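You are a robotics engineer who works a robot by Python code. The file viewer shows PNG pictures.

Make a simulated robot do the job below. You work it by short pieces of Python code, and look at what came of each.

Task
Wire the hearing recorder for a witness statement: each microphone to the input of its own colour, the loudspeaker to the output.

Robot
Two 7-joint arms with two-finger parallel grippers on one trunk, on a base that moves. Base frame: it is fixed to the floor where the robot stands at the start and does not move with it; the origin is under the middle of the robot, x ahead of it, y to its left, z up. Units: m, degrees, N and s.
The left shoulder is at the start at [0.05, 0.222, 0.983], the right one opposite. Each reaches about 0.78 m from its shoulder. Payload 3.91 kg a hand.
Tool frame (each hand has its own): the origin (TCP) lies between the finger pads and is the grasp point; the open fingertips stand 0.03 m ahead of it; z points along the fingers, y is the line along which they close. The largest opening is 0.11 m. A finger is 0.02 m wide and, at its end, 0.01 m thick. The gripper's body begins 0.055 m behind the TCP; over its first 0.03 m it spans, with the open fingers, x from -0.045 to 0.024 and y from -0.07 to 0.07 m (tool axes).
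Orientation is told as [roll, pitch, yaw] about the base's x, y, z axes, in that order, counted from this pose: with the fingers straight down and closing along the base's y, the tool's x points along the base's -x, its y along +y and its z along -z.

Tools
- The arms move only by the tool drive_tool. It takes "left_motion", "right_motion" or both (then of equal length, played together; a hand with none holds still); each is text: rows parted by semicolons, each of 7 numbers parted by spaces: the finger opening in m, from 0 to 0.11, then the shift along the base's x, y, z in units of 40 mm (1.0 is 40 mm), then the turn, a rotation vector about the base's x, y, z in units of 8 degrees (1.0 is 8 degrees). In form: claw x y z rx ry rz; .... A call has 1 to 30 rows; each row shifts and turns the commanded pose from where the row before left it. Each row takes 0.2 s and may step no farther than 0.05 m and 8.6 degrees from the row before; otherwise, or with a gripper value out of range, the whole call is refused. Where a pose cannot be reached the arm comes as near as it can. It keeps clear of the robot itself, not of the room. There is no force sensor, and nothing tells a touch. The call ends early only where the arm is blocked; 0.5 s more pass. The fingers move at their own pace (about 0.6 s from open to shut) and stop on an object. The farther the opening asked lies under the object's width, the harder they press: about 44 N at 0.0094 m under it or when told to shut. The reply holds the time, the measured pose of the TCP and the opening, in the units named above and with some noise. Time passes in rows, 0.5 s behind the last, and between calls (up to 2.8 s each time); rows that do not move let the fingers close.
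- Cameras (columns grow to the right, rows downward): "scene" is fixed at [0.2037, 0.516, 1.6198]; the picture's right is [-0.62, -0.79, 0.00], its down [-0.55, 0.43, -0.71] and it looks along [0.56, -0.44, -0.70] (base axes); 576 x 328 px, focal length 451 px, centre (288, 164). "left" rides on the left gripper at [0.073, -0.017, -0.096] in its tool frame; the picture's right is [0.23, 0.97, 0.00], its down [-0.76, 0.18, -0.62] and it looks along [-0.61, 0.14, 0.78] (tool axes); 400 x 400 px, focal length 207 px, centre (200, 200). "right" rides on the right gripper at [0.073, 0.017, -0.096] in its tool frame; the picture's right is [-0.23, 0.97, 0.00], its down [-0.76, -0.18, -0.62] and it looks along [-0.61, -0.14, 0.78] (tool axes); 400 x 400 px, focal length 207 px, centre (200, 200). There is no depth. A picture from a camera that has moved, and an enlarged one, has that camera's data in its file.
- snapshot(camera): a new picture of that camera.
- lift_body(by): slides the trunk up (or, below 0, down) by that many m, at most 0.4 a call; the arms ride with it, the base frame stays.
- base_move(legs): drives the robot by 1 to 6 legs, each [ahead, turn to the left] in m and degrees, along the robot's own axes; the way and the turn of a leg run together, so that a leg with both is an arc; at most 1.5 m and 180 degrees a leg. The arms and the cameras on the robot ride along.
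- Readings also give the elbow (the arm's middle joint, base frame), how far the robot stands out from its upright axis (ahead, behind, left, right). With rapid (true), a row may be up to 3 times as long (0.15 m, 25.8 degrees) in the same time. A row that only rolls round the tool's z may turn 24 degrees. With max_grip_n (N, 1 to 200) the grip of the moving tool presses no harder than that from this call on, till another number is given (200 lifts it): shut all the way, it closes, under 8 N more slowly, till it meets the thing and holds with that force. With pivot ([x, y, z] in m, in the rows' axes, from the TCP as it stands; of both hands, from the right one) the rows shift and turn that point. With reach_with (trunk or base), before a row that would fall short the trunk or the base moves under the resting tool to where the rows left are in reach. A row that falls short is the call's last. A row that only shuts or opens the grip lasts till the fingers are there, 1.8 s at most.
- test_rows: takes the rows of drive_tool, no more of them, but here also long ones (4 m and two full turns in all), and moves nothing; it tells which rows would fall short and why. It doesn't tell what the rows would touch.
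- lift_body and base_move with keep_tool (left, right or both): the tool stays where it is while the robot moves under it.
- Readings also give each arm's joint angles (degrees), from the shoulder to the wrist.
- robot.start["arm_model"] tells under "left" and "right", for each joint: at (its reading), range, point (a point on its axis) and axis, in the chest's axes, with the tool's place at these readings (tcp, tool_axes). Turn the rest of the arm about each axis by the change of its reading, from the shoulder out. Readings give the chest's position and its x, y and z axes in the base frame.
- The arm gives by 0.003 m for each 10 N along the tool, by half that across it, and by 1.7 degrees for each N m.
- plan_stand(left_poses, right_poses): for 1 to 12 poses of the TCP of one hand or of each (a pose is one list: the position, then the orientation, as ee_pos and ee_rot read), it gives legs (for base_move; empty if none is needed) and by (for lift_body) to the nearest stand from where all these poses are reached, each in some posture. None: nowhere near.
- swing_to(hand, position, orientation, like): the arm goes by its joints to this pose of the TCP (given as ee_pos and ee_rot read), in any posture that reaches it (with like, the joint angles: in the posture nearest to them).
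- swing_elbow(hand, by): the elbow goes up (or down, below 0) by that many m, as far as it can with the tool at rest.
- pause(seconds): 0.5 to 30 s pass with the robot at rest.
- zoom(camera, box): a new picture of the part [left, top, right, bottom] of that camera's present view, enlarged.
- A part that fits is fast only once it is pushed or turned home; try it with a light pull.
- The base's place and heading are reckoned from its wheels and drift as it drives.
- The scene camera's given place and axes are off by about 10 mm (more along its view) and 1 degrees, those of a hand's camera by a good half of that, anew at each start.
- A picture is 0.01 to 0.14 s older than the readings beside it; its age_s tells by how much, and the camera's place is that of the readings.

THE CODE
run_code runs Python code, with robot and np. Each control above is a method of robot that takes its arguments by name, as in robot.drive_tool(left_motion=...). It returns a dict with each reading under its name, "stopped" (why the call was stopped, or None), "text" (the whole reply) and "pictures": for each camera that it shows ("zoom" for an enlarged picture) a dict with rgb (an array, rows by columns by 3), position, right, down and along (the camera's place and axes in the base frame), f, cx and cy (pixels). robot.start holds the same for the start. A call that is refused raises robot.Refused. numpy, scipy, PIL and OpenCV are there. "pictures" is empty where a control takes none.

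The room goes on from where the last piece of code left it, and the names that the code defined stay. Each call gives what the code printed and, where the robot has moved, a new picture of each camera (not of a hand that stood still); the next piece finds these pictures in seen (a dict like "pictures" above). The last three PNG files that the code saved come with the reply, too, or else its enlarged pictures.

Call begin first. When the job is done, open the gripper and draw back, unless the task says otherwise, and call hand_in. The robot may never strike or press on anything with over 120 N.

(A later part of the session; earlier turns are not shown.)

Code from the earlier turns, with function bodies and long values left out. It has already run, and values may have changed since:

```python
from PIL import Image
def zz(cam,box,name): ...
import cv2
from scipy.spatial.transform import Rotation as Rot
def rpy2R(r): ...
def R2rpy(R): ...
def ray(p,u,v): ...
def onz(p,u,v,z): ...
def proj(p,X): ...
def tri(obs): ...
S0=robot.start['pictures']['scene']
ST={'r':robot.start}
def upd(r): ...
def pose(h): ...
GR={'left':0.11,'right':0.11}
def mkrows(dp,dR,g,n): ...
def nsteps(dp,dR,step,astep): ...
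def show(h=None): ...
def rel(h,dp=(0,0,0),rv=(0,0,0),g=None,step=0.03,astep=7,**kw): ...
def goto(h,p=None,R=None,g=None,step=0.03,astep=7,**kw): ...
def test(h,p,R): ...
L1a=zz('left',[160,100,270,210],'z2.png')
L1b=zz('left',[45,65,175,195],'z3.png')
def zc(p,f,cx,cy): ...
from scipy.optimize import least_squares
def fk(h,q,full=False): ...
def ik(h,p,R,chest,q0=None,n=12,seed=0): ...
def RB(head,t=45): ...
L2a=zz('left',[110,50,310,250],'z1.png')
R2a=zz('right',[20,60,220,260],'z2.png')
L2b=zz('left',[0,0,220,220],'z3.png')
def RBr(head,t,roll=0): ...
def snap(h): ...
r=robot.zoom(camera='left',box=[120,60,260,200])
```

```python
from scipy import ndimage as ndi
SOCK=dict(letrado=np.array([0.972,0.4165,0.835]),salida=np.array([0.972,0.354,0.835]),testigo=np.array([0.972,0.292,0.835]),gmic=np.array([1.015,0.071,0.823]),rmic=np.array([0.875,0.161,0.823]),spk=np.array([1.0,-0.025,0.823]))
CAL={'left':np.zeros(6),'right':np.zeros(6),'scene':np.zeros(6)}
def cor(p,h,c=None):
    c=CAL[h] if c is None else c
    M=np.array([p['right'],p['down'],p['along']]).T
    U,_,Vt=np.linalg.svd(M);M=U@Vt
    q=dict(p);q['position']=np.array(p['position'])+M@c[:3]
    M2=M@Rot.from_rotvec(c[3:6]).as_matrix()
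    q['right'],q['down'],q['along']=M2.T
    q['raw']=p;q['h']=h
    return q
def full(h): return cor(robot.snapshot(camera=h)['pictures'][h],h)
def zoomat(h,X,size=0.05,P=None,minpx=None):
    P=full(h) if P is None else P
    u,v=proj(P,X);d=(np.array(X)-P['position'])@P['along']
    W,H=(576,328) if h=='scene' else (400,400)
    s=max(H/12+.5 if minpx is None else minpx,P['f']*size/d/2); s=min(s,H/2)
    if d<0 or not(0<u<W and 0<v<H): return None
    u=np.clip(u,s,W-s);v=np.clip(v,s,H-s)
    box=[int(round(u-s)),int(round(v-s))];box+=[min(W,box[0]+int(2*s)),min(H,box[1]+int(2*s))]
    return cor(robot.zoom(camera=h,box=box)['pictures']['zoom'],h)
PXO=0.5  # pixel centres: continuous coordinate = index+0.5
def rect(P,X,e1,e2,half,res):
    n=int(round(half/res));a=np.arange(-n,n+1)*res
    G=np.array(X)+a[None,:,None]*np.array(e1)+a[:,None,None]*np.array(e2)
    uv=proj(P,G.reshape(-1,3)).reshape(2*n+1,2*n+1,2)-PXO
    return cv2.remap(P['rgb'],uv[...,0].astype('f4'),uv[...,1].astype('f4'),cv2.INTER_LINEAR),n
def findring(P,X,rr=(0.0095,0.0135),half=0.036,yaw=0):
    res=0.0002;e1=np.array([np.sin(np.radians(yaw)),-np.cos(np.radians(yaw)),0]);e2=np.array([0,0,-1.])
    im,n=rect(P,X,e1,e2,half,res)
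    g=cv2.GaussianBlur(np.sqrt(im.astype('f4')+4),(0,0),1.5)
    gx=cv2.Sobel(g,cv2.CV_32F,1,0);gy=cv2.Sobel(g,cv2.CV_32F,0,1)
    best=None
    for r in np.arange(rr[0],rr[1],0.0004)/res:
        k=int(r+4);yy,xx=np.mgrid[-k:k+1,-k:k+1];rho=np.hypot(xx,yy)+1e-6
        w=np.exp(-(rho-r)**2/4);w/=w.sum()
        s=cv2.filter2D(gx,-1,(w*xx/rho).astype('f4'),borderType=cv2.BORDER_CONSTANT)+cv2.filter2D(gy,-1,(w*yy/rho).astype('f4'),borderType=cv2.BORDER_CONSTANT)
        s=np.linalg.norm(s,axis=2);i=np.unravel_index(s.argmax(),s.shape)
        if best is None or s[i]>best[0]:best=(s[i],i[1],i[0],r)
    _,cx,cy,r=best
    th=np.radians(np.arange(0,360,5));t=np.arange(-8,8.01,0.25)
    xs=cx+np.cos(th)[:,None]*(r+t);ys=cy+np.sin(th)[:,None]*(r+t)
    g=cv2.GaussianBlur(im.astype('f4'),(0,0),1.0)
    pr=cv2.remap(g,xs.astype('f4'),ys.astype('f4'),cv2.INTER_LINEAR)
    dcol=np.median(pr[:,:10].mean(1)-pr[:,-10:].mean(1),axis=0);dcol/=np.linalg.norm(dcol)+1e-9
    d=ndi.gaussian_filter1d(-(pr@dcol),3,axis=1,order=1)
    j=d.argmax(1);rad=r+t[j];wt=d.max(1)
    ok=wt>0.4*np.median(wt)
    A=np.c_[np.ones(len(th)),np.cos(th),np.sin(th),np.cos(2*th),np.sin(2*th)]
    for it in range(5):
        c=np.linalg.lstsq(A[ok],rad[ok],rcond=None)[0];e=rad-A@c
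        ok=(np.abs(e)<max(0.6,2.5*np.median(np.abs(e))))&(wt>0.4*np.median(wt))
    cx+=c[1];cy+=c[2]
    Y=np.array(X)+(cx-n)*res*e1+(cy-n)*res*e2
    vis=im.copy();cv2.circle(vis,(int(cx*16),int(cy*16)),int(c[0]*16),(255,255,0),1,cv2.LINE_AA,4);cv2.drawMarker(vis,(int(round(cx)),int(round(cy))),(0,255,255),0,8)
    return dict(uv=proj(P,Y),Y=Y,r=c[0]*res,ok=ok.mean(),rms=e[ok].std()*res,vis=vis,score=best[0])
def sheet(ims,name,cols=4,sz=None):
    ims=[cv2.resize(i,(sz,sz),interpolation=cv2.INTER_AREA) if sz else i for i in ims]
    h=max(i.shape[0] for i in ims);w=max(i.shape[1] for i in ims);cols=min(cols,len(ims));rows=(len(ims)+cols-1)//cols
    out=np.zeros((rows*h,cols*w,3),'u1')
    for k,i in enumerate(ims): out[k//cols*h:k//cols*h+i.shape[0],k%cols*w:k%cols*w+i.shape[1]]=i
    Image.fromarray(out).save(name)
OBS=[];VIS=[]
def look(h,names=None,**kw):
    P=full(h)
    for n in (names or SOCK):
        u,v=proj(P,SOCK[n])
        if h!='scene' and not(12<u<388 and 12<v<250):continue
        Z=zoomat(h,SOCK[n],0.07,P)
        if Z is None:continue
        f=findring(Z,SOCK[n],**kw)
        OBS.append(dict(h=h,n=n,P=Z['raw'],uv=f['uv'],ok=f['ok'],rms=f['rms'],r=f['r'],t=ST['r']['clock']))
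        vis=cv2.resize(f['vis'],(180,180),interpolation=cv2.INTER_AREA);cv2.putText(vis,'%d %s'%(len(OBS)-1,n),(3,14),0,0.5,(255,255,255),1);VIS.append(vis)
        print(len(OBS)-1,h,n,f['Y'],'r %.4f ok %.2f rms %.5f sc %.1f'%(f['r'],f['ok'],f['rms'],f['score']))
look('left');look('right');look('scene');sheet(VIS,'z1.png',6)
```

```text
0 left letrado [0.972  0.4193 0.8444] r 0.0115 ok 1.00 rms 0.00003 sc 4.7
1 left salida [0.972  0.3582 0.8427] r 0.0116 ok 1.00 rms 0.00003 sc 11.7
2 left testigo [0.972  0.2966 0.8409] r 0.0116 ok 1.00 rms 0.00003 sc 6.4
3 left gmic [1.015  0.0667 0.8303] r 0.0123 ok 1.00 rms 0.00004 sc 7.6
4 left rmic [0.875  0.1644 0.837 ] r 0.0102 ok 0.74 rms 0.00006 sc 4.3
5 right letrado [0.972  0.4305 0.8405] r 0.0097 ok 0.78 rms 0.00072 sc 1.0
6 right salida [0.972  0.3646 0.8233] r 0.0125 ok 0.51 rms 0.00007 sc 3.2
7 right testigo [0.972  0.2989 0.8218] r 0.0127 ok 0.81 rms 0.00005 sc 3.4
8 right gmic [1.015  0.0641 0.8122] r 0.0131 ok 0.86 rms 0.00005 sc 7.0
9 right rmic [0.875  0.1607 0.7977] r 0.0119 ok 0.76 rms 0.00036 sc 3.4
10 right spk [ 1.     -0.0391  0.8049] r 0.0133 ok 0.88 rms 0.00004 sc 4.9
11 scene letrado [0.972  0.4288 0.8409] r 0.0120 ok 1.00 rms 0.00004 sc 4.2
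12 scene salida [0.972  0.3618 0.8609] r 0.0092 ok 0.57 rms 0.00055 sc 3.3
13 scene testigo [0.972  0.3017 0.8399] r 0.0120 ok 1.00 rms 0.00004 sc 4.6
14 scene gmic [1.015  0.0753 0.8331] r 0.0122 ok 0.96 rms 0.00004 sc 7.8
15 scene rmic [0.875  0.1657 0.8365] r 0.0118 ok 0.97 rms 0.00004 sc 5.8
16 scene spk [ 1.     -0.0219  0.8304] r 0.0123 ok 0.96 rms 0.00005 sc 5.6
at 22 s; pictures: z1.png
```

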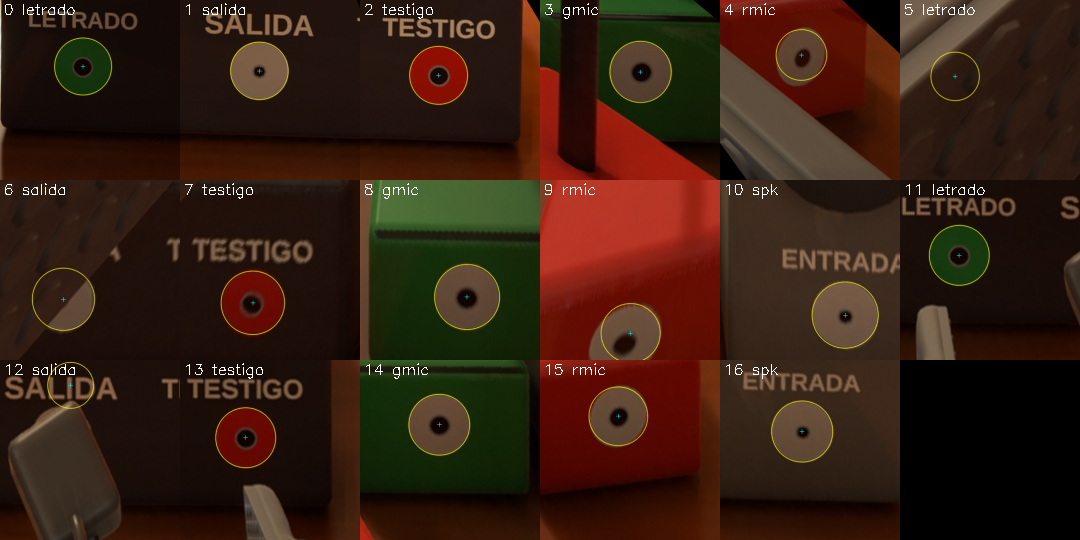

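```python
for i in (4,5,6,9,12): OBS[i]['bad']=True
VIS.clear()
for p,a in [([0.88,0.37,0.92],(0,55,0)),([0.81,0.30,0.94],(22,72,0)),([0.77,0.27,0.94],(-15,72,0)),([0.79,0.40,0.96],(-35,70,25)),([0.78,0.36,1.02],(0,55,-30)),([0.76,0.33,0.98],(-15,88,0))]:
    r=goto('left',p,RBr(*a));show('left')
    if r.get('stopped'):break
    look('left')
sheet(VIS,'z1.png',7)
```

```text
left [0.8806, 0.3696, 0.9212] [0.3, 54.8, -179.8] w 0.1098 q [99.6, 41.3, -109.1, 104.4, 37.1, -58.1, -95.0] elb [0.5692, 0.6025, 1.1012]
17 left letrado [0.972 0.417 0.849] r 0.0109 ok 1.00 rms 0.00003 sc 5.0
18 left salida [0.972  0.3585 0.8463] r 0.0111 ok 1.00 rms 0.00003 sc 12.2
19 left testigo [0.972  0.2987 0.8436] r 0.0113 ok 1.00 rms 0.00003 sc 6.2
left [0.8101, 0.3016, 0.9387] [0.5, 72.3, -157.3] w 0.1098 q [94.2, 20.5, -108.1, 111.8, 21.7, -105.0, -66.1] elb [0.6223, 0.5104, 1.0813]
20 left letrado [0.972  0.4191 0.8441] r 0.0115 ok 1.00 rms 0.00002 sc 4.8
21 left salida [0.972  0.3584 0.8422] r 0.0116 ok 1.00 rms 0.00003 sc 12.1
22 left testigo [0.972  0.2971 0.8402] r 0.0117 ok 1.00 rms 0.00003 sc 6.5
23 left gmic [1.015  0.0712 0.8293] r 0.0123 ok 1.00 rms 0.00003 sc 8.4
left [0.7698, 0.2689, 0.9414] [-0.6, 71.6, 164.4] w 0.1098 q [100.9, 36.7, -116.1, 130.3, 7.2, -71.9, -73.9] elb [0.584, 0.5839, 1.1032]
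24 left letrado [0.972  0.4117 0.8457] r 0.0114 ok 1.00 rms 0.00002 sc 4.6
25 left salida [0.972  0.3514 0.8441] r 0.0115 ok 1.00 rms 0.00003 sc 11.8
26 left testigo [0.972  0.2905 0.8426] r 0.0115 ok 1.00 rms 0.00003 sc 7.4
27 left gmic [1.015  0.0667 0.8333] r 0.0121 ok 1.00 rms 0.00003 sc 7.6
28 left rmic [0.875  0.1612 0.8391] r 0.0111 ok 0.86 rms 0.00004 sc 6.0
29 left spk [ 1.     -0.0323  0.8293] r 0.0124 ok 1.00 rms 0.00003 sc 5.2
left [0.7887, 0.3998, 0.9614] [-49.1, 58.6, 91.3] w 0.1098 q [122.7, 68.6, -136.1, 122.4, 8.8, -12.2, -117.6] elb [0.4484, 0.6915, 1.1169]
30 left letrado [0.972  0.4122 0.8471] r 0.0115 ok 1.00 rms 0.00003 sc 4.6
31 left salida [0.972  0.3511 0.8454] r 0.0116 ok 1.00 rms 0.00002 sc 11.4
32 left testigo [0.972  0.2893 0.8437] r 0.0116 ok 1.00 rms 0.00002 sc 5.7
33 left gmic [1.015  0.0588 0.8334] r 0.0123 ok 0.99 rms 0.00004 sc 7.3
34 left rmic [0.875  0.1581 0.8389] r 0.0103 ok 0.68 rms 0.00004 sc 4.5
35 left spk [ 1.     -0.0435  0.829 ] r 0.0127 ok 0.99 rms 0.00004 sc 4.3
left [0.7825, 0.3605, 1.0188] [35.6, 45.3, -134.8] w 0.1098 q [116.9, 48.1, -107.0, 126.8, 50.4, -72.7, -62.9] elb [0.5304, 0.6304, 1.1608]
36 left letrado [0.972  0.4221 0.8442] r 0.0115 ok 1.00 rms 0.00003 sc 4.6
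37 left salida [0.972  0.3607 0.8419] r 0.0116 ok 1.00 rms 0.00003 sc 10.7
38 left testigo [0.972  0.2986 0.8396] r 0.0117 ok 1.00 rms 0.00003 sc 5.5
39 left gmic [1.015  0.0472 0.8346] r 0.0095 ok 0.64 rms 0.00068 sc 1.3
40 left rmic [0.875  0.165  0.8342] r 0.0102 ok 0.67 rms 0.00009 sc 3.8
41 left spk [ 1.     -0.0169  0.8286] r 0.0106 ok 0.74 rms 0.00064 sc 1.4
left [0.7584, 0.3299, 0.9809] [0.2, 88.2, 165.4] w 0.1098 q [105.3, 50.1, -125.6, 137.4, -17.3, -71.8, -66.1] elb [0.5367, 0.6393, 1.1073]
42 left letrado [0.972  0.4401 0.8491] r 0.0099 ok 0.78 rms 0.00064 sc 1.7
43 left salida [0.972  0.3559 0.8468] r 0.0116 ok 1.00 rms 0.00003 sc 11.4
44 left testigo [0.972  0.2942 0.8454] r 0.0117 ok 1.00 rms 0.00002 sc 5.6
45 left gmic [1.015  0.0687 0.8372] r 0.0121 ok 0.83 rms 0.00004 sc 6.0
46 left rmic [0.875  0.1628 0.8417] r 0.0111 ok 0.86 rms 0.00004 sc 5.4
47 left spk [ 1.     -0.0303  0.8337] r 0.0124 ok 0.99 rms 0.00004 sc 5.0
at 33 s; pictures: scene, left, z1.png
```

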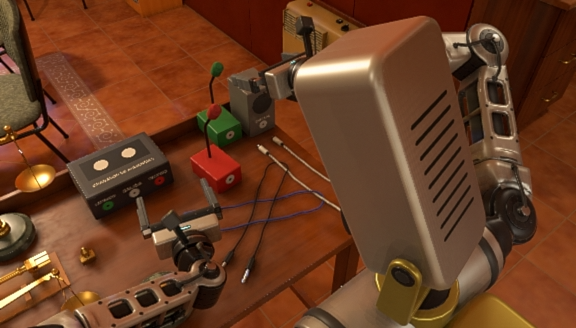

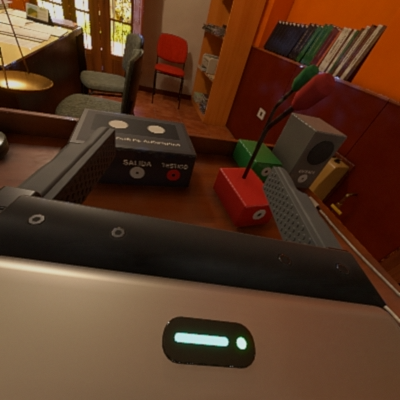

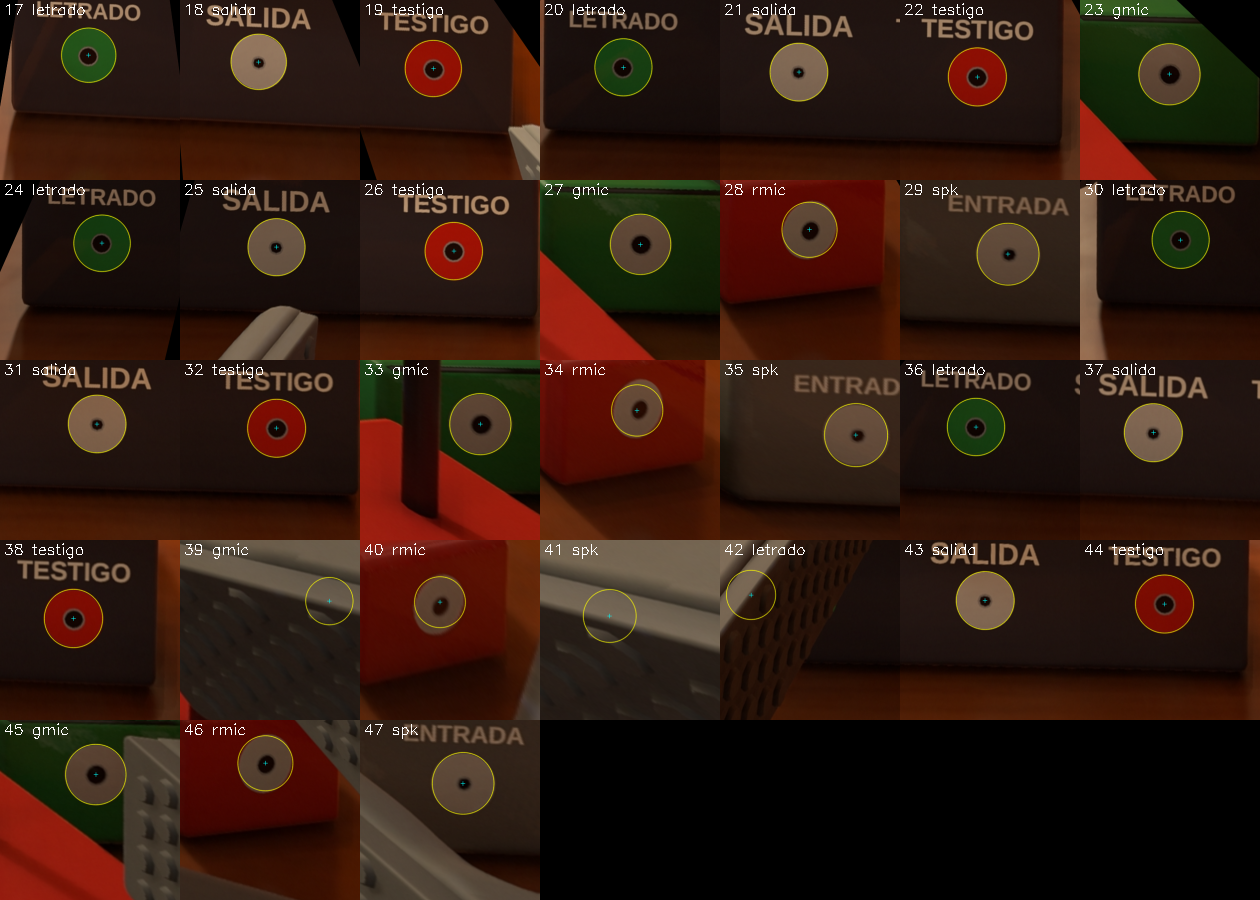

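```python
for i in (34,39,40,41,42): OBS[i]['bad']=True
VIS.clear()
goto('left',[0.72,0.50,1.05],RBr(0,60));show('left')
look('scene')
goto('right',[0.74,0.05,1.08],RBr(0,70))
for p,a in [([0.76,0.06,0.95],(0,72,0)),([0.87,-0.02,0.92],(5,60,0)),([0.78,0.00,0.95],(30,72,-20)),([0.78,0.20,0.95],(15,72,0)),([0.76,0.17,0.97],(-20,80,25)),([0.75,0.12,1.02],(10,60,-25))]:
    r=goto('right',p,RBr(*a));show('right')
    if r.get('stopped'):break
    look('right')
sheet(VIS,'z1.png',7)
```

```text
left [0.7201, 0.4992, 1.0509] [0.6, 59.6, -179.6] w 0.1098 q [136.8, 85.3, -116.4, 138.3, 58.5, -65.2, -120.1] elb [0.3723, 0.7116, 1.0815]
48 scene letrado [0.972  0.4251 0.809 ] r 0.0094 ok 0.47 rms 0.00013 sc 5.1
49 scene salida [0.972  0.3653 0.8404] r 0.0121 ok 0.99 rms 0.00003 sc 10.1
50 scene testigo [0.972  0.3017 0.8399] r 0.0120 ok 1.00 rms 0.00004 sc 4.6
51 scene gmic [1.015  0.0753 0.8331] r 0.0122 ok 0.97 rms 0.00005 sc 7.8
52 scene rmic [0.875  0.1657 0.8365] r 0.0118 ok 0.97 rms 0.00005 sc 5.8
53 scene spk [ 1.     -0.0219  0.8304] r 0.0123 ok 0.94 rms 0.00005 sc 5.6
right [0.761, 0.0579, 0.9496] [-0.9, 72.2, 178.8] w 0.1097 q [118.6, 34.6, -133.1, 136.5, -164.3, 83.6, 124.2] elb [0.5749, -0.1794, 1.1734]
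54 right letrado [0.972  0.4241 0.8338] r 0.0125 ok 0.99 rms 0.00004 sc 4.1
55 right salida [0.972  0.3589 0.833 ] r 0.0125 ok 1.00 rms 0.00004 sc 10.0
56 right testigo [0.972  0.2935 0.8322] r 0.0125 ok 1.00 rms 0.00003 sc 5.5
57 right gmic [1.015  0.0615 0.8267] r 0.0129 ok 1.00 rms 0.00003 sc 8.2
58 right rmic [0.875  0.158  0.8232] r 0.0135 ok 0.72 rms 0.00003 sc 5.6
59 right spk [ 1.     -0.0401  0.8235] r 0.0130 ok 1.00 rms 0.00002 sc 6.2
right [0.87, -0.0192, 0.9186] [0.6, 59.8, -174.6] w 0.1097 q [111.6, 50.2, -127.3, 111.2, -154.0, 45.8, 94.4] elb [0.5412, -0.2426, 1.1219]
60 right gmic [1.015  0.071  0.8278] r 0.0131 ok 1.00 rms 0.00003 sc 9.2
61 right rmic [0.875  0.166  0.8489] r 0.0104 ok 0.57 rms 0.00034 sc 2.7
62 right spk [ 1.     -0.0317  0.8222] r 0.0135 ok 1.00 rms 0.00003 sc 4.6
right [0.78, -0.0014, 0.9496] [46.8, 63.4, -99.9] w 0.1097 q [82.4, 76.6, -95.0, 128.4, -164.1, 24.4, 50.2] elb [0.4372, -0.3077, 1.0565]
63 right letrado [0.972  0.4234 0.8337] r 0.0124 ok 1.00 rms 0.00004 sc 3.7
64 right salida [0.972  0.3589 0.8332] r 0.0124 ok 1.00 rms 0.00003 sc 9.8
65 right testigo [0.972  0.2941 0.8326] r 0.0125 ok 1.00 rms 0.00003 sc 4.9
66 right gmic [1.015  0.0648 0.8278] r 0.0128 ok 1.00 rms 0.00003 sc 8.4
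67 right rmic [0.875  0.1627 0.8235] r 0.0136 ok 0.69 rms 0.00004 sc 5.0
68 right spk [ 1.     -0.0356  0.8248] r 0.0130 ok 1.00 rms 0.00002 sc 6.3
right [0.7813, 0.0894, 0.9509] [30.3, 69.4, -124.5] w 0.1097 q [20.5, 22.7, -22.1, 131.0, -163.9, 66.5, 7.7] elb [0.4642, -0.1314, 0.8153]
69 right letrado [0.972  0.4212 0.8352] r 0.0124 ok 0.99 rms 0.00003 sc 4.0
70 right salida [0.972  0.3565 0.8345] r 0.0124 ok 1.00 rms 0.00003 sc 9.5
71 right testigo [0.972  0.2914 0.8339] r 0.0125 ok 1.00 rms 0.00003 sc 5.7
72 right gmic [1.015  0.0601 0.8288] r 0.0128 ok 1.00 rms 0.00003 sc 8.4
73 right rmic [0.875  0.1563 0.8238] r 0.0134 ok 0.74 rms 0.00004 sc 5.4
74 right spk [ 1.     -0.0418  0.8255] r 0.0131 ok 0.56 rms 0.00002 sc 3.4
right [0.7813, 0.0896, 0.9511] [30.4, 69.5, -124.4] w 0.1097 q [20.5, 22.7, -22.2, 131.0, -163.9, 66.5, 7.8] elb [0.4642, -0.1314, 0.8153]
75 right letrado [0.972  0.4211 0.835 ] r 0.0124 ok 1.00 rms 0.00004 sc 4.1
76 right salida [0.972  0.3564 0.8343] r 0.0125 ok 1.00 rms 0.00003 sc 9.9
77 right testigo [0.972  0.2913 0.8336] r 0.0125 ok 1.00 rms 0.00003 sc 5.8
78 right gmic [1.015  0.0599 0.8285] r 0.0129 ok 1.00 rms 0.00003 sc 8.1
79 right rmic [0.875  0.1561 0.8236] r 0.0134 ok 0.74 rms 0.00004 sc 5.4
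80 right spk [ 1.     -0.042   0.8253] r 0.0131 ok 0.53 rms 0.00002 sc 3.3
right [0.7792, 0.092, 0.9536] [31.4, 68.6, -123.6] w 0.1097 q [23.9, 27.4, -26.2, 131.4, -163.9, 66.8, 13.3] elb [0.4733, -0.1498, 0.8287]
81 right letrado [0.972  0.4238 0.8331] r 0.0125 ok 1.00 rms 0.00004 sc 3.8
82 right salida [0.972  0.3587 0.8326] r 0.0125 ok 1.00 rms 0.00003 sc 9.8
83 right testigo [0.972  0.2933 0.832 ] r 0.0126 ok 1.00 rms 0.00003 sc 5.9
84 right gmic [1.015  0.0606 0.8273] r 0.0129 ok 1.00 rms 0.00003 sc 8.5
85 right rmic [0.875  0.1572 0.8218] r 0.0135 ok 0.72 rms 0.00004 sc 5.3
86 right spk [ 1.     -0.0417  0.8242] r 0.0131 ok 0.49 rms 0.00002 sc 2.9
at 43 s; pictures: scene, right, left, z1.png
```

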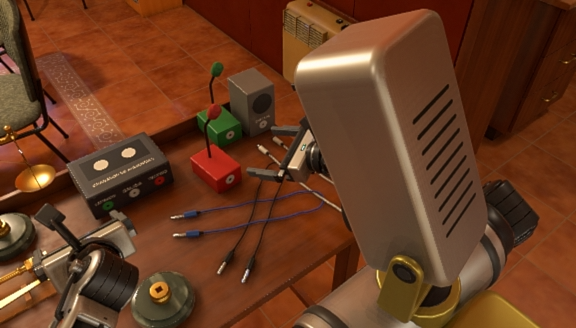

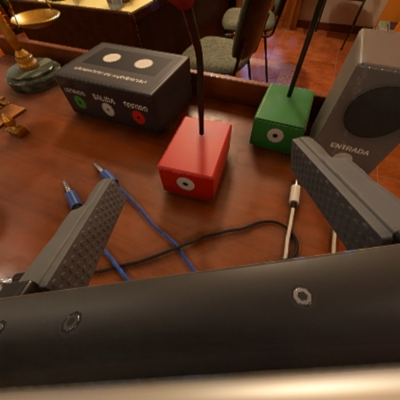

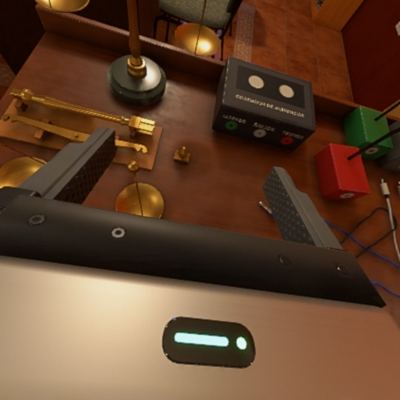

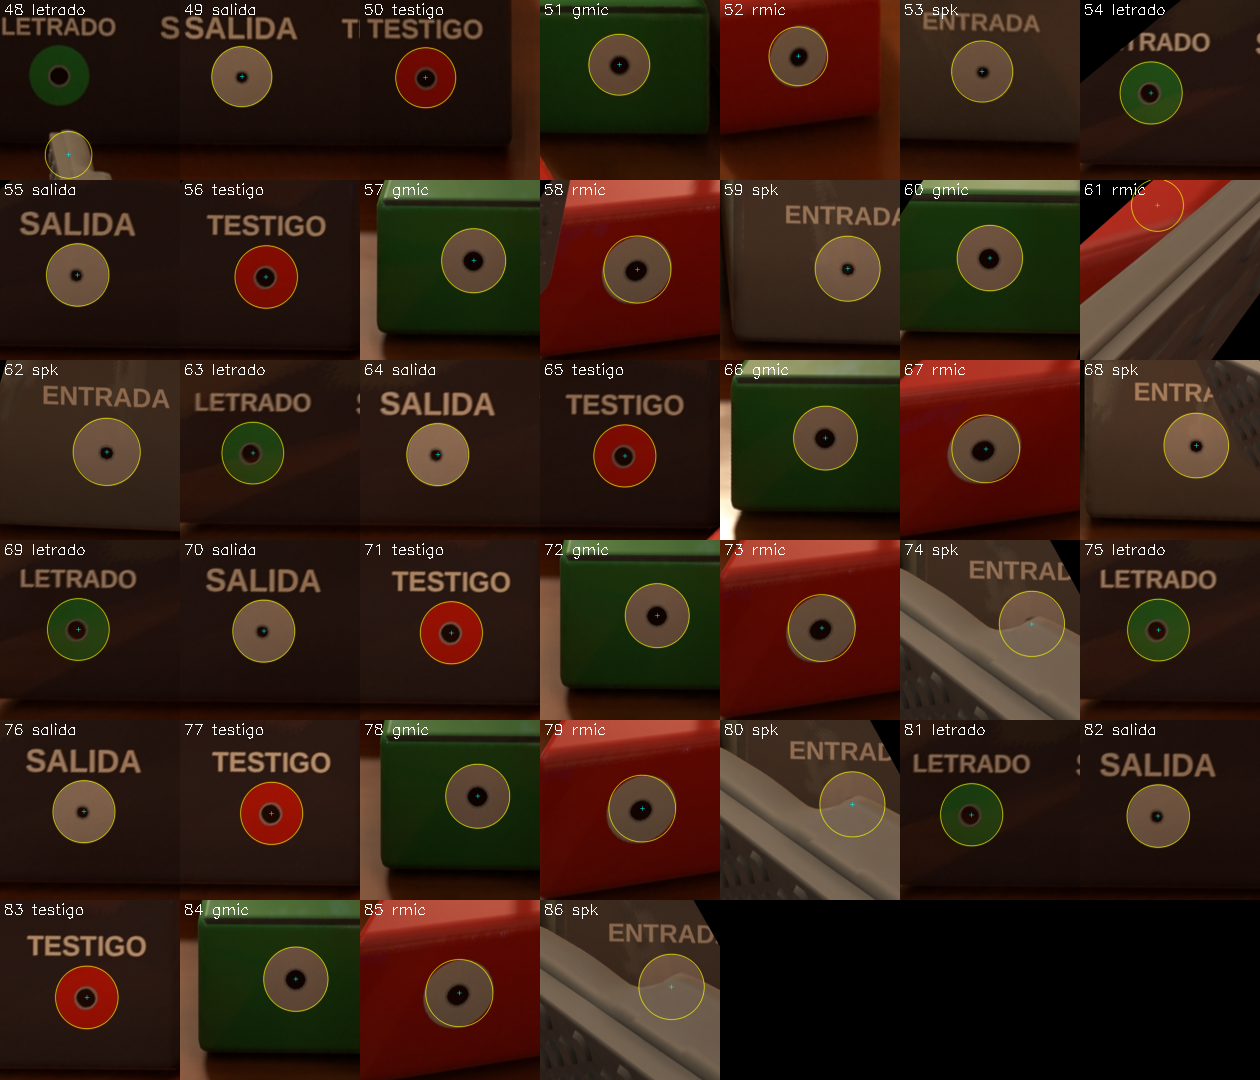

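```python
print(r['text'])
for i in (48,61,74,80,86): OBS[i]['bad']=True
def rel(h,dp=(0,0,0),rv=(0,0,0),g=None,step=0.03,astep=7,check=True,**kw):
    if g is not None: GR[h]=g
    dp=np.array(dp,float);dR=Rot.from_rotvec(np.array(rv,float),degrees=True).as_matrix()
    n=nsteps(dp,dR,step,astep)
    rows=mkrows(dp,dR,GR[h],n)
    if check and (np.linalg.norm(dp)>0.02 or np.linalg.norm(rv)>5):
        m=min(n,30)
        t=robot.test_rows(**{h+'_motion':';'.join(mkrows(dp,dR,GR[h],m))},**({'pivot':kw['pivot']} if 'pivot' in kw else {}))['text']
        if 'every row is in reach' not in t: raise RuntimeError(t)
    for i in range(0,n,30):
        r=upd(robot.drive_tool(**{h+'_motion':';'.join(rows[i:i+30])},**kw))
        if r.get('stopped') or 'short' in r['text']: raise RuntimeError(r['text'])
    return r
test('right',[0.72,-0.02,1.10],RBr(20,50,0))
```

```text
clock: 43.0
left_ee_pos: [0.7203, 0.4993, 1.0506]
left_ee_rot: [0.5, 59.8, -179.4]
left_width: 0.1098
left_joint angles: [136.0, 85.6, -117.1, 138.8, 56.8, -64.7, -119.3]
left_elbow: [0.3721, 0.7135, 1.0903]
right_ee_pos: [0.7792, 0.092, 0.9536]
right_ee_rot: [31.4, 68.6, -123.6]
right_width: 0.1097
right_joint angles: [23.9, 27.4, -26.2, 131.4, -163.9, 66.8, 13.3]
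right_elbow: [0.4733, -0.1498, 0.8287]
right hand out of reach, approached as far as the arm can: row 1 (row 1: joint 5 at its end (1 is at the shoulder); short by 0.023 m and 6.0 degrees)
right joints allow a turn about the tool's z of: [180.0, -200.0]
trunk travel left (down, up): [-0.31, 0.172]
robot x, y, heading: [0.2929, 0.1943, 0.7]
stands out: [0.542, 0.293, 0.581, 0.42]
chest position: [0.2923, 0.1957, 1.0663]
chest axes: [[0.9999, 0.014, 0.0], [-0.014, 0.9999, -0.0002], [0.0, 0.0002, 1.0]]
every row is in reach
at 43 s; pictures: scene
```

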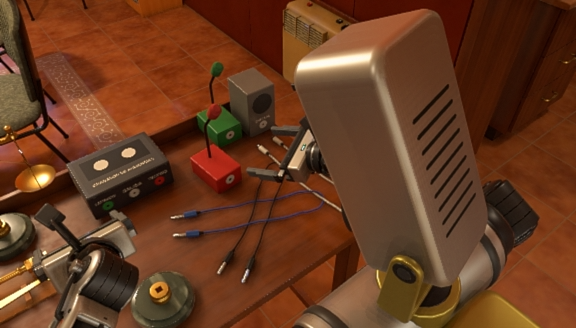

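```python
goto('right',[0.72,-0.02,1.10],RBr(20,50,0));show('right')
names=list(SOCK)
def ba(obs,verbose=True):
    def unpack(x): return dict(left=x[:6],right=x[6:12],scene=x[12:18]),{n:x[18+3*i:21+3*i] for i,n in enumerate(names)}
    def res(x,prior=True):
        C,S=unpack(x);out=[]
        for o in obs:
            P=cor(o['P'],o['h'],C[o['h']]);X=S[o['n']];d=(X-P['position'])@P['along']
            out+=list((proj(P,X)-o['uv'])/P['f']*d*1000)
        if prior: out+=list(np.r_[x[:3]/.006,x[3:6]/.012,x[6:9]/.006,x[9:12]/.012,x[12:15]/.015,x[15:18]/.02]*0.4)
        return np.array(out)
    x0=np.r_[CAL['left'],CAL['right'],CAL['scene'],np.concatenate([SOCK[n] for n in names])]
    s=least_squares(res,x0,loss='soft_l1',f_scale=0.6,x_scale=0.01)
    C,S=unpack(s.x);e=res(s.x,False).reshape(-1,2)
    sd=np.sqrt(np.diag(np.linalg.inv(s.jac.T@s.jac)))*e.std()
    for k in C: print(k,C[k][:3]*1000,np.degrees(C[k][3:]))
    print('sd',sd[:3]*1000,np.degrees(sd[3:6]),sd[6:9]*1000,np.degrees(sd[9:12]))
    for i,k in enumerate(S): print(k,S[k],sd[18+3*i:21+3*i]*1000)
    print('rms',e.std())
    if verbose:
        for t in sorted(set((o['t'],o['h']) for o in obs)):
            print(t,' '.join('%s(%.1f,%.1f)'%(o['n'][:3],*ee) for o,ee in zip(obs,e) if (o['t'],o['h'])==t))
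    return C,S
C,S=ba([o for o in OBS if not o.get('bad')])
```

```text
right [0.7206, -0.0206, 1.1012] [-0.6, 50.1, -160.3] w 0.1097 q [63.6, 49.5, -17.3, 129.4, -109.7, 104.3, 35.5] elb [0.5344, -0.2444, 0.9983]
left [ 1.8856  8.0423 -5.9122] [-0.3636  0.2914 -0.5735]
right [-1.2752  1.1598 10.8344] [0.6385 0.0689 0.0735]
scene [10.5915  3.1702  0.2483] [0.0749 0.1311 0.4627]
sd [1.4141 0.9359 0.9558] [0.1292 0.2145 0.1247] [1.8454 1.2334 1.3563] [0.1537 0.2664 0.1235]
letrado [0.9732 0.4171 0.8338] [0.8185 0.5624 0.9207]
salida [0.9724 0.3532 0.8334] [0.7039 0.4819 0.8057]
testigo [0.9715 0.2892 0.8332] [0.6333 0.4522 0.7722]
gmic [1.0065 0.0642 0.8326] [1.0192 0.6101 1.1073]
rmic [0.8707 0.1537 0.8313] [0.8606 0.618  1.0226]
spk [ 0.988  -0.0309  0.8322] [1.2772 0.7803 1.3497]
rms 0.6822502214935178
(22.3, 'left') let(0.1,-0.8) sal(-0.2,-0.8) tes(-0.4,-0.8) gmi(-1.6,-0.7)
(22.3, 'right') tes(1.2,-0.2) gmi(1.5,-0.2) spk(1.4,-0.1)
(22.3, 'scene') let(0.1,-0.1) tes(-0.1,0.0) gmi(0.0,-0.1) rmi(0.1,0.0) spk(-0.0,0.0)
(23.4, 'left') let(-0.6,0.0) sal(-0.4,-0.1) tes(-0.3,-0.1)
(24.6, 'left') let(0.1,0.5) sal(0.3,0.5) tes(0.3,0.5) gmi(0.0,0.3)
(26.2, 'left') let(-0.4,-0.4) sal(0.0,-0.4) tes(0.4,-0.4) gmi(0.8,-0.6) rmi(0.6,-0.0) spk(0.5,-0.6)
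(27.8, 'left') let(0.2,0.3) sal(0.2,0.3) tes(0.2,0.2) gmi(0.1,-0.2) spk(-0.0,-0.0)
(30.7, 'left') let(-0.1,0.7) sal(-0.3,0.3) tes(-0.4,0.0)
(32.9, 'left') sal(0.6,0.2) tes(0.5,0.2) gmi(0.0,0.3) rmi(-0.4,0.4) spk(-0.6,0.4)
(34.8, 'scene') sal(-0.1,-0.0) tes(-0.1,0.0) gmi(0.0,-0.1) rmi(0.1,0.0) spk(-0.0,0.0)
(37.4, 'right') let(-2.5,-0.1) sal(-2.4,-0.1) tes(-2.4,-0.1) gmi(-2.4,-0.2) rmi(-1.6,-0.1) spk(-2.7,-0.1)
(38.9, 'right') gmi(1.8,0.9) spk(1.0,1.0)
(40.5, 'right') let(0.5,-0.1) sal(0.3,-0.2) tes(0.1,-0.3) gmi(-0.1,-0.3) rmi(0.2,0.1) spk(-0.2,-0.3)
(42.2, 'right') let(0.0,0.7) sal(-0.1,0.6) tes(-0.3,0.5) gmi(-0.6,0.4) rmi(-0.0,0.3)
(42.4, 'right') let(-0.1,0.4) sal(-0.2,0.4) tes(-0.4,0.3) gmi(-0.8,0.2) rmi(-0.2,0.1)
(43.0, 'right') let(1.1,-0.8) sal(1.0,-0.8) tes(0.8,-0.7) gmi(0.3,-0.5) rmi(0.8,-0.6)
at 45 s; pictures: scene, right
```

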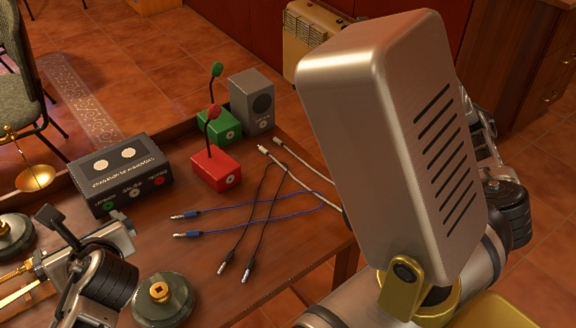

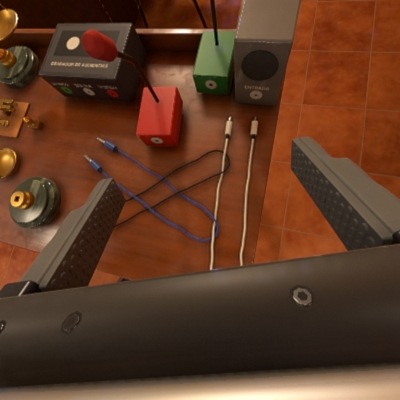

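```python
CAL.update(C);SOCK.update(S)
upd(robot.pause(seconds=1.0))
def topmap(h,X,half,res,grid=0.02,P=None,name=None):
    Z=P if P is not None else zoomat(h,X,half*2.6)
    im,n=rect(Z,X,[0,-1,0],[-1,0,0],half,res);im=im.copy()
    im=(255*(im/255.)**0.7).astype('u1')
    if grid:
        for x in np.arange(np.ceil((X[0]-half)/grid),np.floor((X[0]+half)/grid)+1)*grid:
            v=int(round(n-(x-X[0])/res));cv2.line(im,(0,v),(8,v),(255,255,0),1);cv2.putText(im,'%.2f'%x,(10,v+4),0,0.35,(255,255,0),1)
        for y in np.arange(np.ceil((X[1]-half)/grid),np.floor((X[1]+half)/grid)+1)*grid:
            u=int(round(n-(y-X[1])/res));cv2.line(im,(u,0),(u,8),(0,255,255),1);cv2.putText(im,'%.2f'%y,(u-12,20),0,0.35,(0,255,255),1)
    if name: Image.fromarray(im).save(name)
    return im
topmap('right',[0.83,0.13,0.81],0.25,0.0005,0.05,name='z1.png')
topmap('scene',[0.83,0.18,0.81],0.28,0.0005,0.05,name='z2.png')
a=zoomat('right',[0.78,0.07,0.81],0.2);Image.fromarray(a['rgb']).save('z3.png')
def yawfit(n):
    best=[]
    for yaw in np.arange(-24,16,2.):
        e=[]
        for o in OBS:
            if o['n']==n and not o.get('bad') and o['t'] in (22.3,26.2,32.9,37.4,40.5,42.2):
                P=cor(o['P'],o['h']);f=findring(P,SOCK[n],rr=(0.0116,0.0125),half=0.02,yaw=yaw);e.append((f['r']-0.012)**2)
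        best.append((np.sqrt(np.mean(e))*1000,yaw))
    return sorted(best)[:3]
print(yawfit('rmic'),yawfit('gmic'),yawfit('spk'))
```

```text
[(np.float64(0.27000604700663033), np.float64(6.0)), (np.float64(0.2893563171880118), np.float64(4.0)), (np.float64(0.37307579289452464), np.float64(8.0))] [(np.float64(0.14842110508338643), np.float64(-2.0)), (np.float64(0.17086049949985246), np.float64(-4.0)), (np.float64(0.23016104542369284), np.float64(0.0))] [(np.float64(0.0740815538531061), np.float64(-4.0)), (np.float64(0.12345535189099181), np.float64(-2.0)), (np.float64(0.18579188702539484), np.float64(-6.0))]
at 46 s; pictures: scene, z1.png, z2.png, z3.png
```

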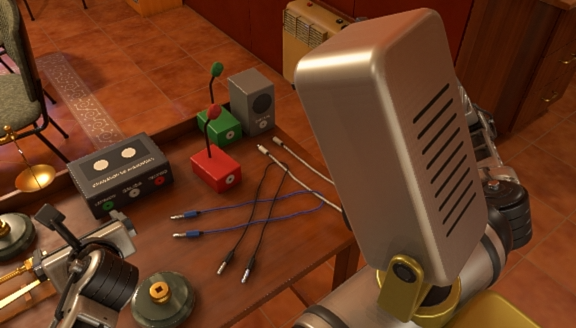

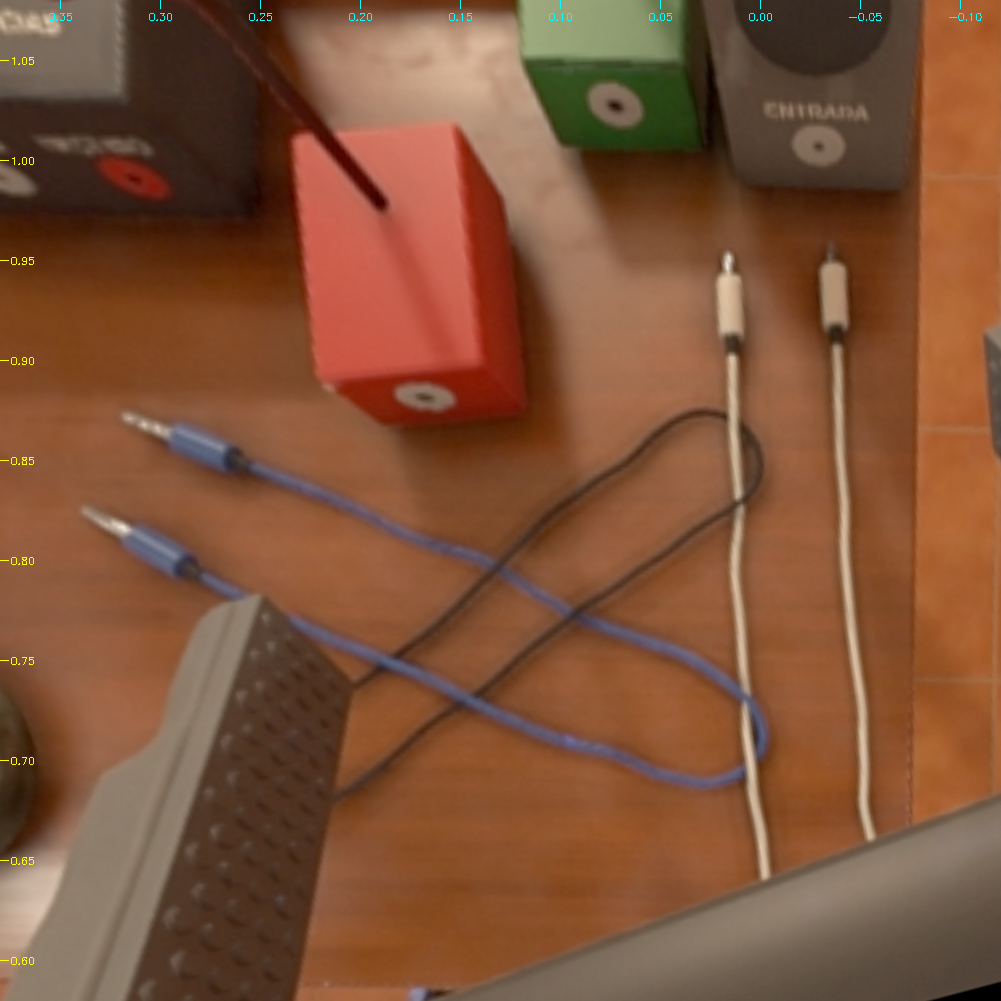

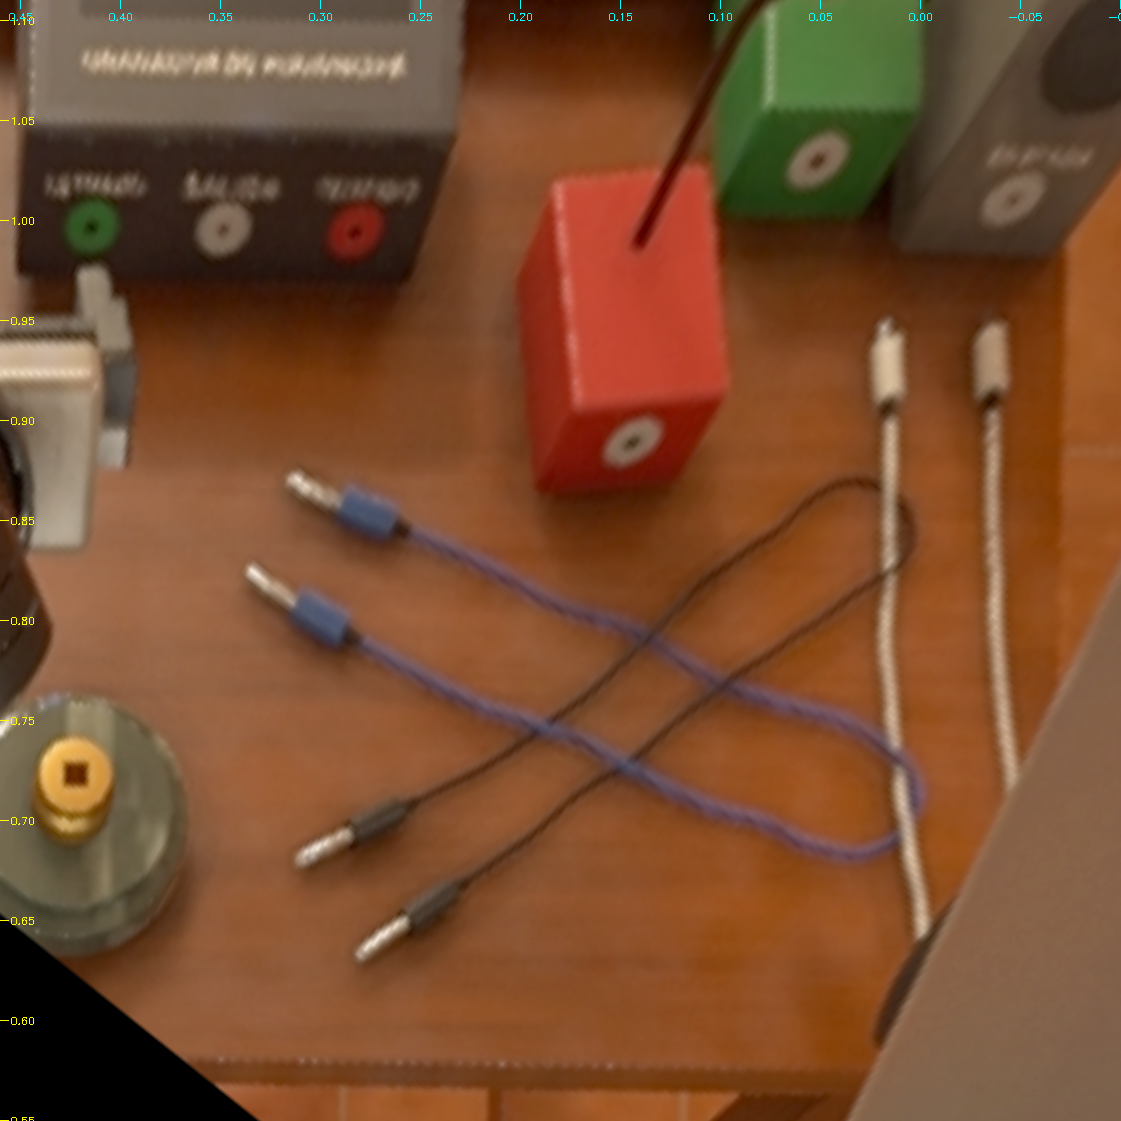

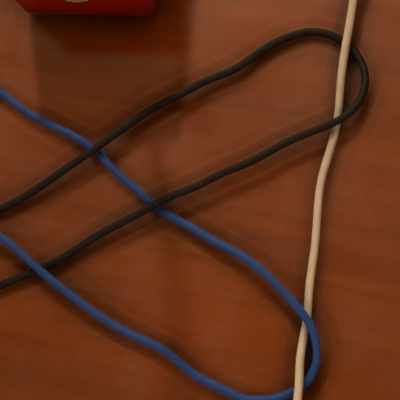

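```python
import time
def ikb(h,p,R,base=None,q0=None,n=6):
    if base is None:
        ch=np.array(ST['r']['chest position']);A=np.array(ST['r']['chest axes']).T
    else:
        ch=np.array([base[0],base[1],base[3]]);A=Rot.from_euler('z',base[2],degrees=True).as_matrix()
    s=ik(h,A.T@(np.array(p)-ch),A.T@R,np.zeros(3),q0=q0,n=n)
    return [(c,q,A@e+ch) for c,q,e in s]
def gp(t):  # grasp point in tool frame: on the plug axis above the finger's low corner
    return np.array([-0.01,0,0.03])+0.0058*np.array([np.sin(np.radians(t)),0,-np.cos(np.radians(t))])
T=dict(w2=([0.93,-0.037,0.812],0),spk=([0.965,-0.031,0.833],-3),b2=([0.805,0.295,0.812],58),gmic=([0.985,0.064,0.833],-2),b1=([0.853,0.275,0.812],68),let=([0.952,0.417,0.833],0),k2=([0.66,0.24,0.812],126),rmic=([0.85,0.152,0.833],6),k1=([0.70,0.268,0.812],116),tes=([0.95,0.289,0.833],0),w1=([0.925,0.015,0.812],0),sal=([0.95,0.353,0.833],0))
qA=np.array([80,30,-90,90,-125,50,50.]);qB=np.array([80,30,-90,90,45,-55,-115.])
t0=time.time()
for base in [None,(0.33,0.38,0,1.06)]:
  print('BASE',base)
  for n,(p,hd) in T.items():
    R=RB(hd,45);tcp=np.array(p)-R@gp(45)
    for h,q0 in (('right',qA),('left',qB)):
        s=ikb(h,tcp,R,base,q0=q0)
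        print(n,h,*( [round(s[0][0],2),s[0][1].round(),s[0][2].round(2)] if s else ['-']),end='   |  ')
    print()
print(time.time()-t0)
```

```text
BASE None
w2 right 0.05 [  77.   46.  -90.   89. -138.   52.   61.] [ 0.57 -0.22  1.02]   |  w2 left -   |  
spk right 0.04 [  83.   39.  -94.   79. -132.   52.   61.] [ 0.59 -0.2   1.04]   |  spk left -   |  
b2 right 0.03 [  73.   19.  -87.   91. -121.   45.   21.] [ 0.62 -0.1   0.99]   |  b2 left 0.09 [  96.    2. -117.   81.   69.  -98.  -42.] [0.64 0.42 1.09]   |  
gmic right 0.05 [  87.   23. -100.   69. -130.   53.   67.] [ 0.63 -0.12  1.05]   |  gmic left -   |  
b1 right 0.01 [ 73.  18. -82.  75. -95.  44. -16.] [ 0.63 -0.09  0.98]   |  b1 left 0.12 [  86.   -8. -108.   51.   62. -102.  -53.] [0.63 0.36 1.04]   |  
let right -   |  let left 0.02 [  80.   39.  -89.   82.   47.  -53. -123.] [0.58 0.59 1.02]   |  
k2 right 0.01 [ 72.  26. -85.  92. -65.  68. -69.] [ 0.61 -0.13  0.98]   |  k2 left 0.19 [  93.   -8. -116.   65.  116. -111.   15.] [0.63 0.36 1.08]   |  
rmic right 0.07 [  89.   26. -103.  102. -141.   68.   87.] [ 0.62 -0.13  1.06]   |  rmic left 0.04 [ 83.   2. -96.  83.  38. -82. -87.] [0.64 0.41 1.03]   |  
k1 right 0.01 [ 71.  22. -82.  85. -68.  64. -63.] [ 0.62 -0.11  0.98]   |  k1 left 0.19 [  94.   -8. -119.   63.  109. -111.    1.] [0.63 0.37 1.08]   |  
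tes right 0.1 [  86.  -13. -103.   44. -128.   59.   74.] [0.63 0.06 1.04]   |  tes left 0.02 [  79.   21.  -89.   76.   40.  -62. -113.] [0.62 0.51 1.02]   |  
w1 right 0.06 [  80.   39.  -95.   90. -140.   56.   69.] [ 0.59 -0.2   1.03]   |  w1 left -   |  
sal right -   |  sal left 0.02 [  79.   31.  -88.   81.   43.  -58. -117.] [0.6  0.56 1.02]   |  
BASE (0.33, 0.38, 0, 1.06)
w2 right 0.02 [  64.   67.  -73.   86. -119.   41.   28.] [ 0.5  -0.11  1.01]   |  w2 left -   |  
spk right 0.02 [  74.   61.  -79.   79. -118.   44.   31.] [ 0.54 -0.09  1.02]   |  spk left -   |  
b2 right 0.02 [  60.   52.  -72.  113. -108.   47.   -0.] [ 0.56 -0.06  0.97]   |  b2 left -   |  
gmic right 0.03 [  79.   51.  -86.   81. -127.   48.   46.] [ 0.58 -0.06  1.02]   |  gmic left -   |  
b1 right 0.01 [ 64.  47. -71.  94. -85.  50. -32.] [ 0.58 -0.05  0.97]   |  b1 left -   |  
let right 0.07 [  90.    2. -105.   70. -131.   64.   84.] [0.68 0.17 1.06]   |  let left 0.02 [  81.   17.  -90.   82.   38.  -70. -105.] [0.67 0.67 1.01]   |  
k2 right 0.02 [ 70.  58. -83. 107. -58.  76. -85.] [ 0.55 -0.08  1.  ]   |  k2 left -   |  
rmic right 0.07 [  67.   61.  -77.  119. -142.   62.   61.] [ 0.53 -0.09  1.  ]   |  rmic left -   |  
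k1 right 0.01 [ 69.  53. -80. 103. -60.  71. -76.] [ 0.56 -0.07  0.99]   |  k1 left -   |  
tes right 0.06 [  89.   26. -102.   89. -136.   62.   80.] [0.66 0.05 1.05]   |  tes left 0.06 [  80.   -7.  -89.   59.   37.  -71. -105.] [0.67 0.54 1.01]   |  
w1 right 0.03 [  65.   64.  -74.   93. -129.   46.   41.] [ 0.51 -0.1   1.  ]   |  w1 left -   |  
sal right 0.06 [  91.   14. -105.   81. -133.   64.   84.] [0.67 0.1  1.06]   |  sal left 0.03 [  81.    6.  -90.   73.   38.  -72. -103.] [0.67 0.61 1.01]   |  
4.862460374832153
at 46 s; pictures: none, as the robot has not moved
```

```python
def gpose(h,t=45):
    p,R=pose(h);return p+R@gp(t),R
def gog(h,G,hd,t=45,g=None,**kw):
    R=RB(hd,t);return goto(h,np.array(G)-R@gp(t),R,g,**kw)
gog('right',[0.86,-0.037,0.95],0,g=0.035);show('right')
gog('right',[0.915,-0.037,0.865],0);show('right')
upd(robot.pause(seconds=1.0));show('right')
look('right',['spk','gmic'])
topmap('right',[0.93,-0.02,0.812],0.06,0.00015,0.01,name='z1.png')
a=robot.zoom(camera='right',box=[130,90,270,230]);Image.fromarray(a['pictures']['zoom']['rgb']).save('z2.png')
```

```text
right [0.8473, -0.0383, 0.9718] [0.1, 44.9, -179.9] w 0.0347 q [56.6, 43.3, -38.0, 109.8, -139.6, 90.6, 41.3] elb [0.5473, -0.218, 0.956]
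right [0.8984, -0.0377, 0.8859] [0.0, 44.9, -179.9] w 0.0347 q [51.0, 38.9, -42.7, 96.1, -147.1, 75.3, 38.3] elb [0.5463, -0.1969, 0.9299]
right [0.8981, -0.0378, 0.886] [0.0, 44.9, -179.9] w 0.0347 q [51.0, 39.0, -42.6, 96.2, -147.1, 75.3, 38.4] elb [0.5422, -0.201, 0.9268]
87 right spk [ 0.988  -0.0304  0.8315] r 0.0122 ok 1.00 rms 0.00002 sc 5.8
88 right gmic [1.0065 0.0655 0.832 ] r 0.0121 ok 1.00 rms 0.00003 sc 8.3
at 50 s; pictures: scene, right, z1.png, z2.png
```

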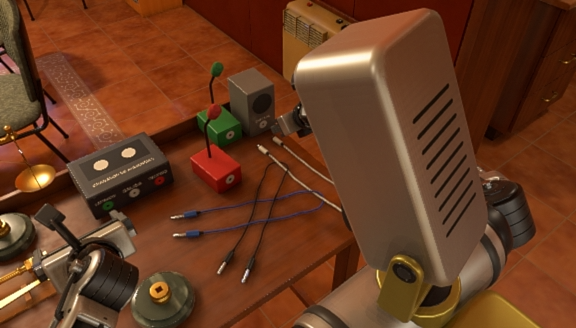

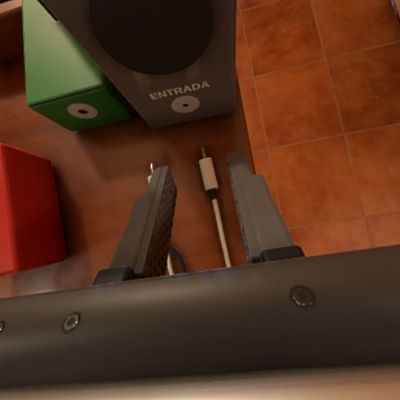

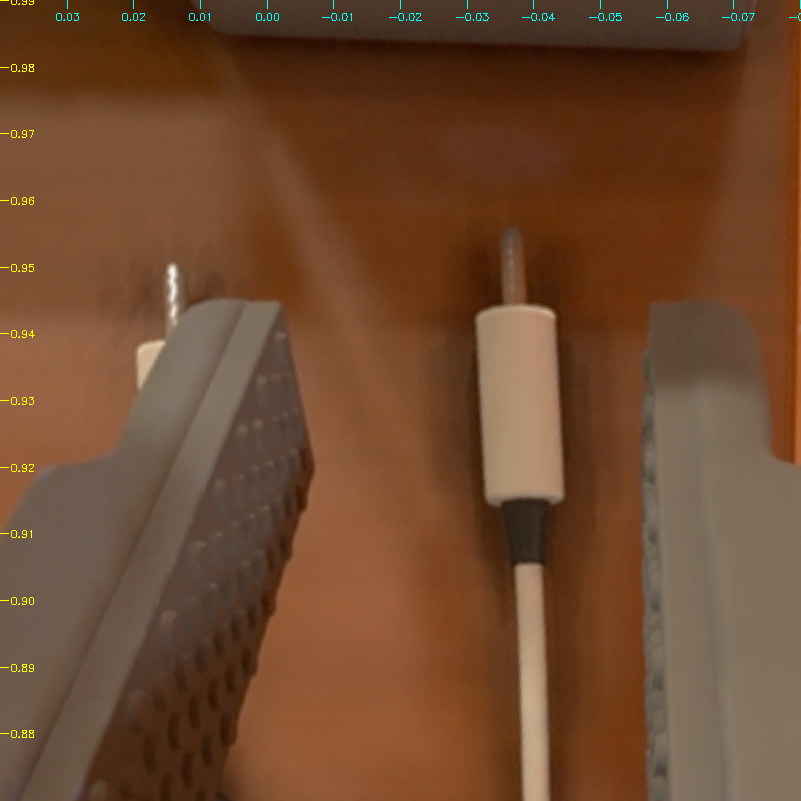

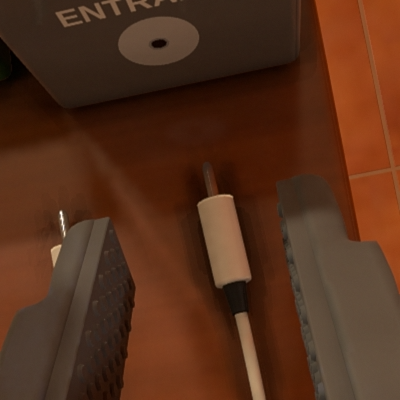

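```python
upd(robot.swing_elbow(hand='right',by=0.07));show('right')
Lc=full('left');Image.fromarray(cv2.resize(Lc['rgb'],(800,800),interpolation=cv2.INTER_CUBIC)).save('z1.png')
Image.fromarray(cv2.resize(S0['rgb'][170:328,0:220],None,fx=4,fy=4,interpolation=cv2.INTER_CUBIC)).save('z2.png')
topmap('left',[0.88,0.55,0.81],0.25,0.0006,0.05,name='z3.png')
```

```text
right [0.8993, -0.0369, 0.8877] [0.2, 44.9, 179.9] w 0.0347 q [70.1, 48.0, -71.0, 96.2, -137.1, 65.3, 52.6] elb [0.5508, -0.2317, 1.0012]
at 51 s; pictures: scene, z1.png, z2.png, z3.png
```

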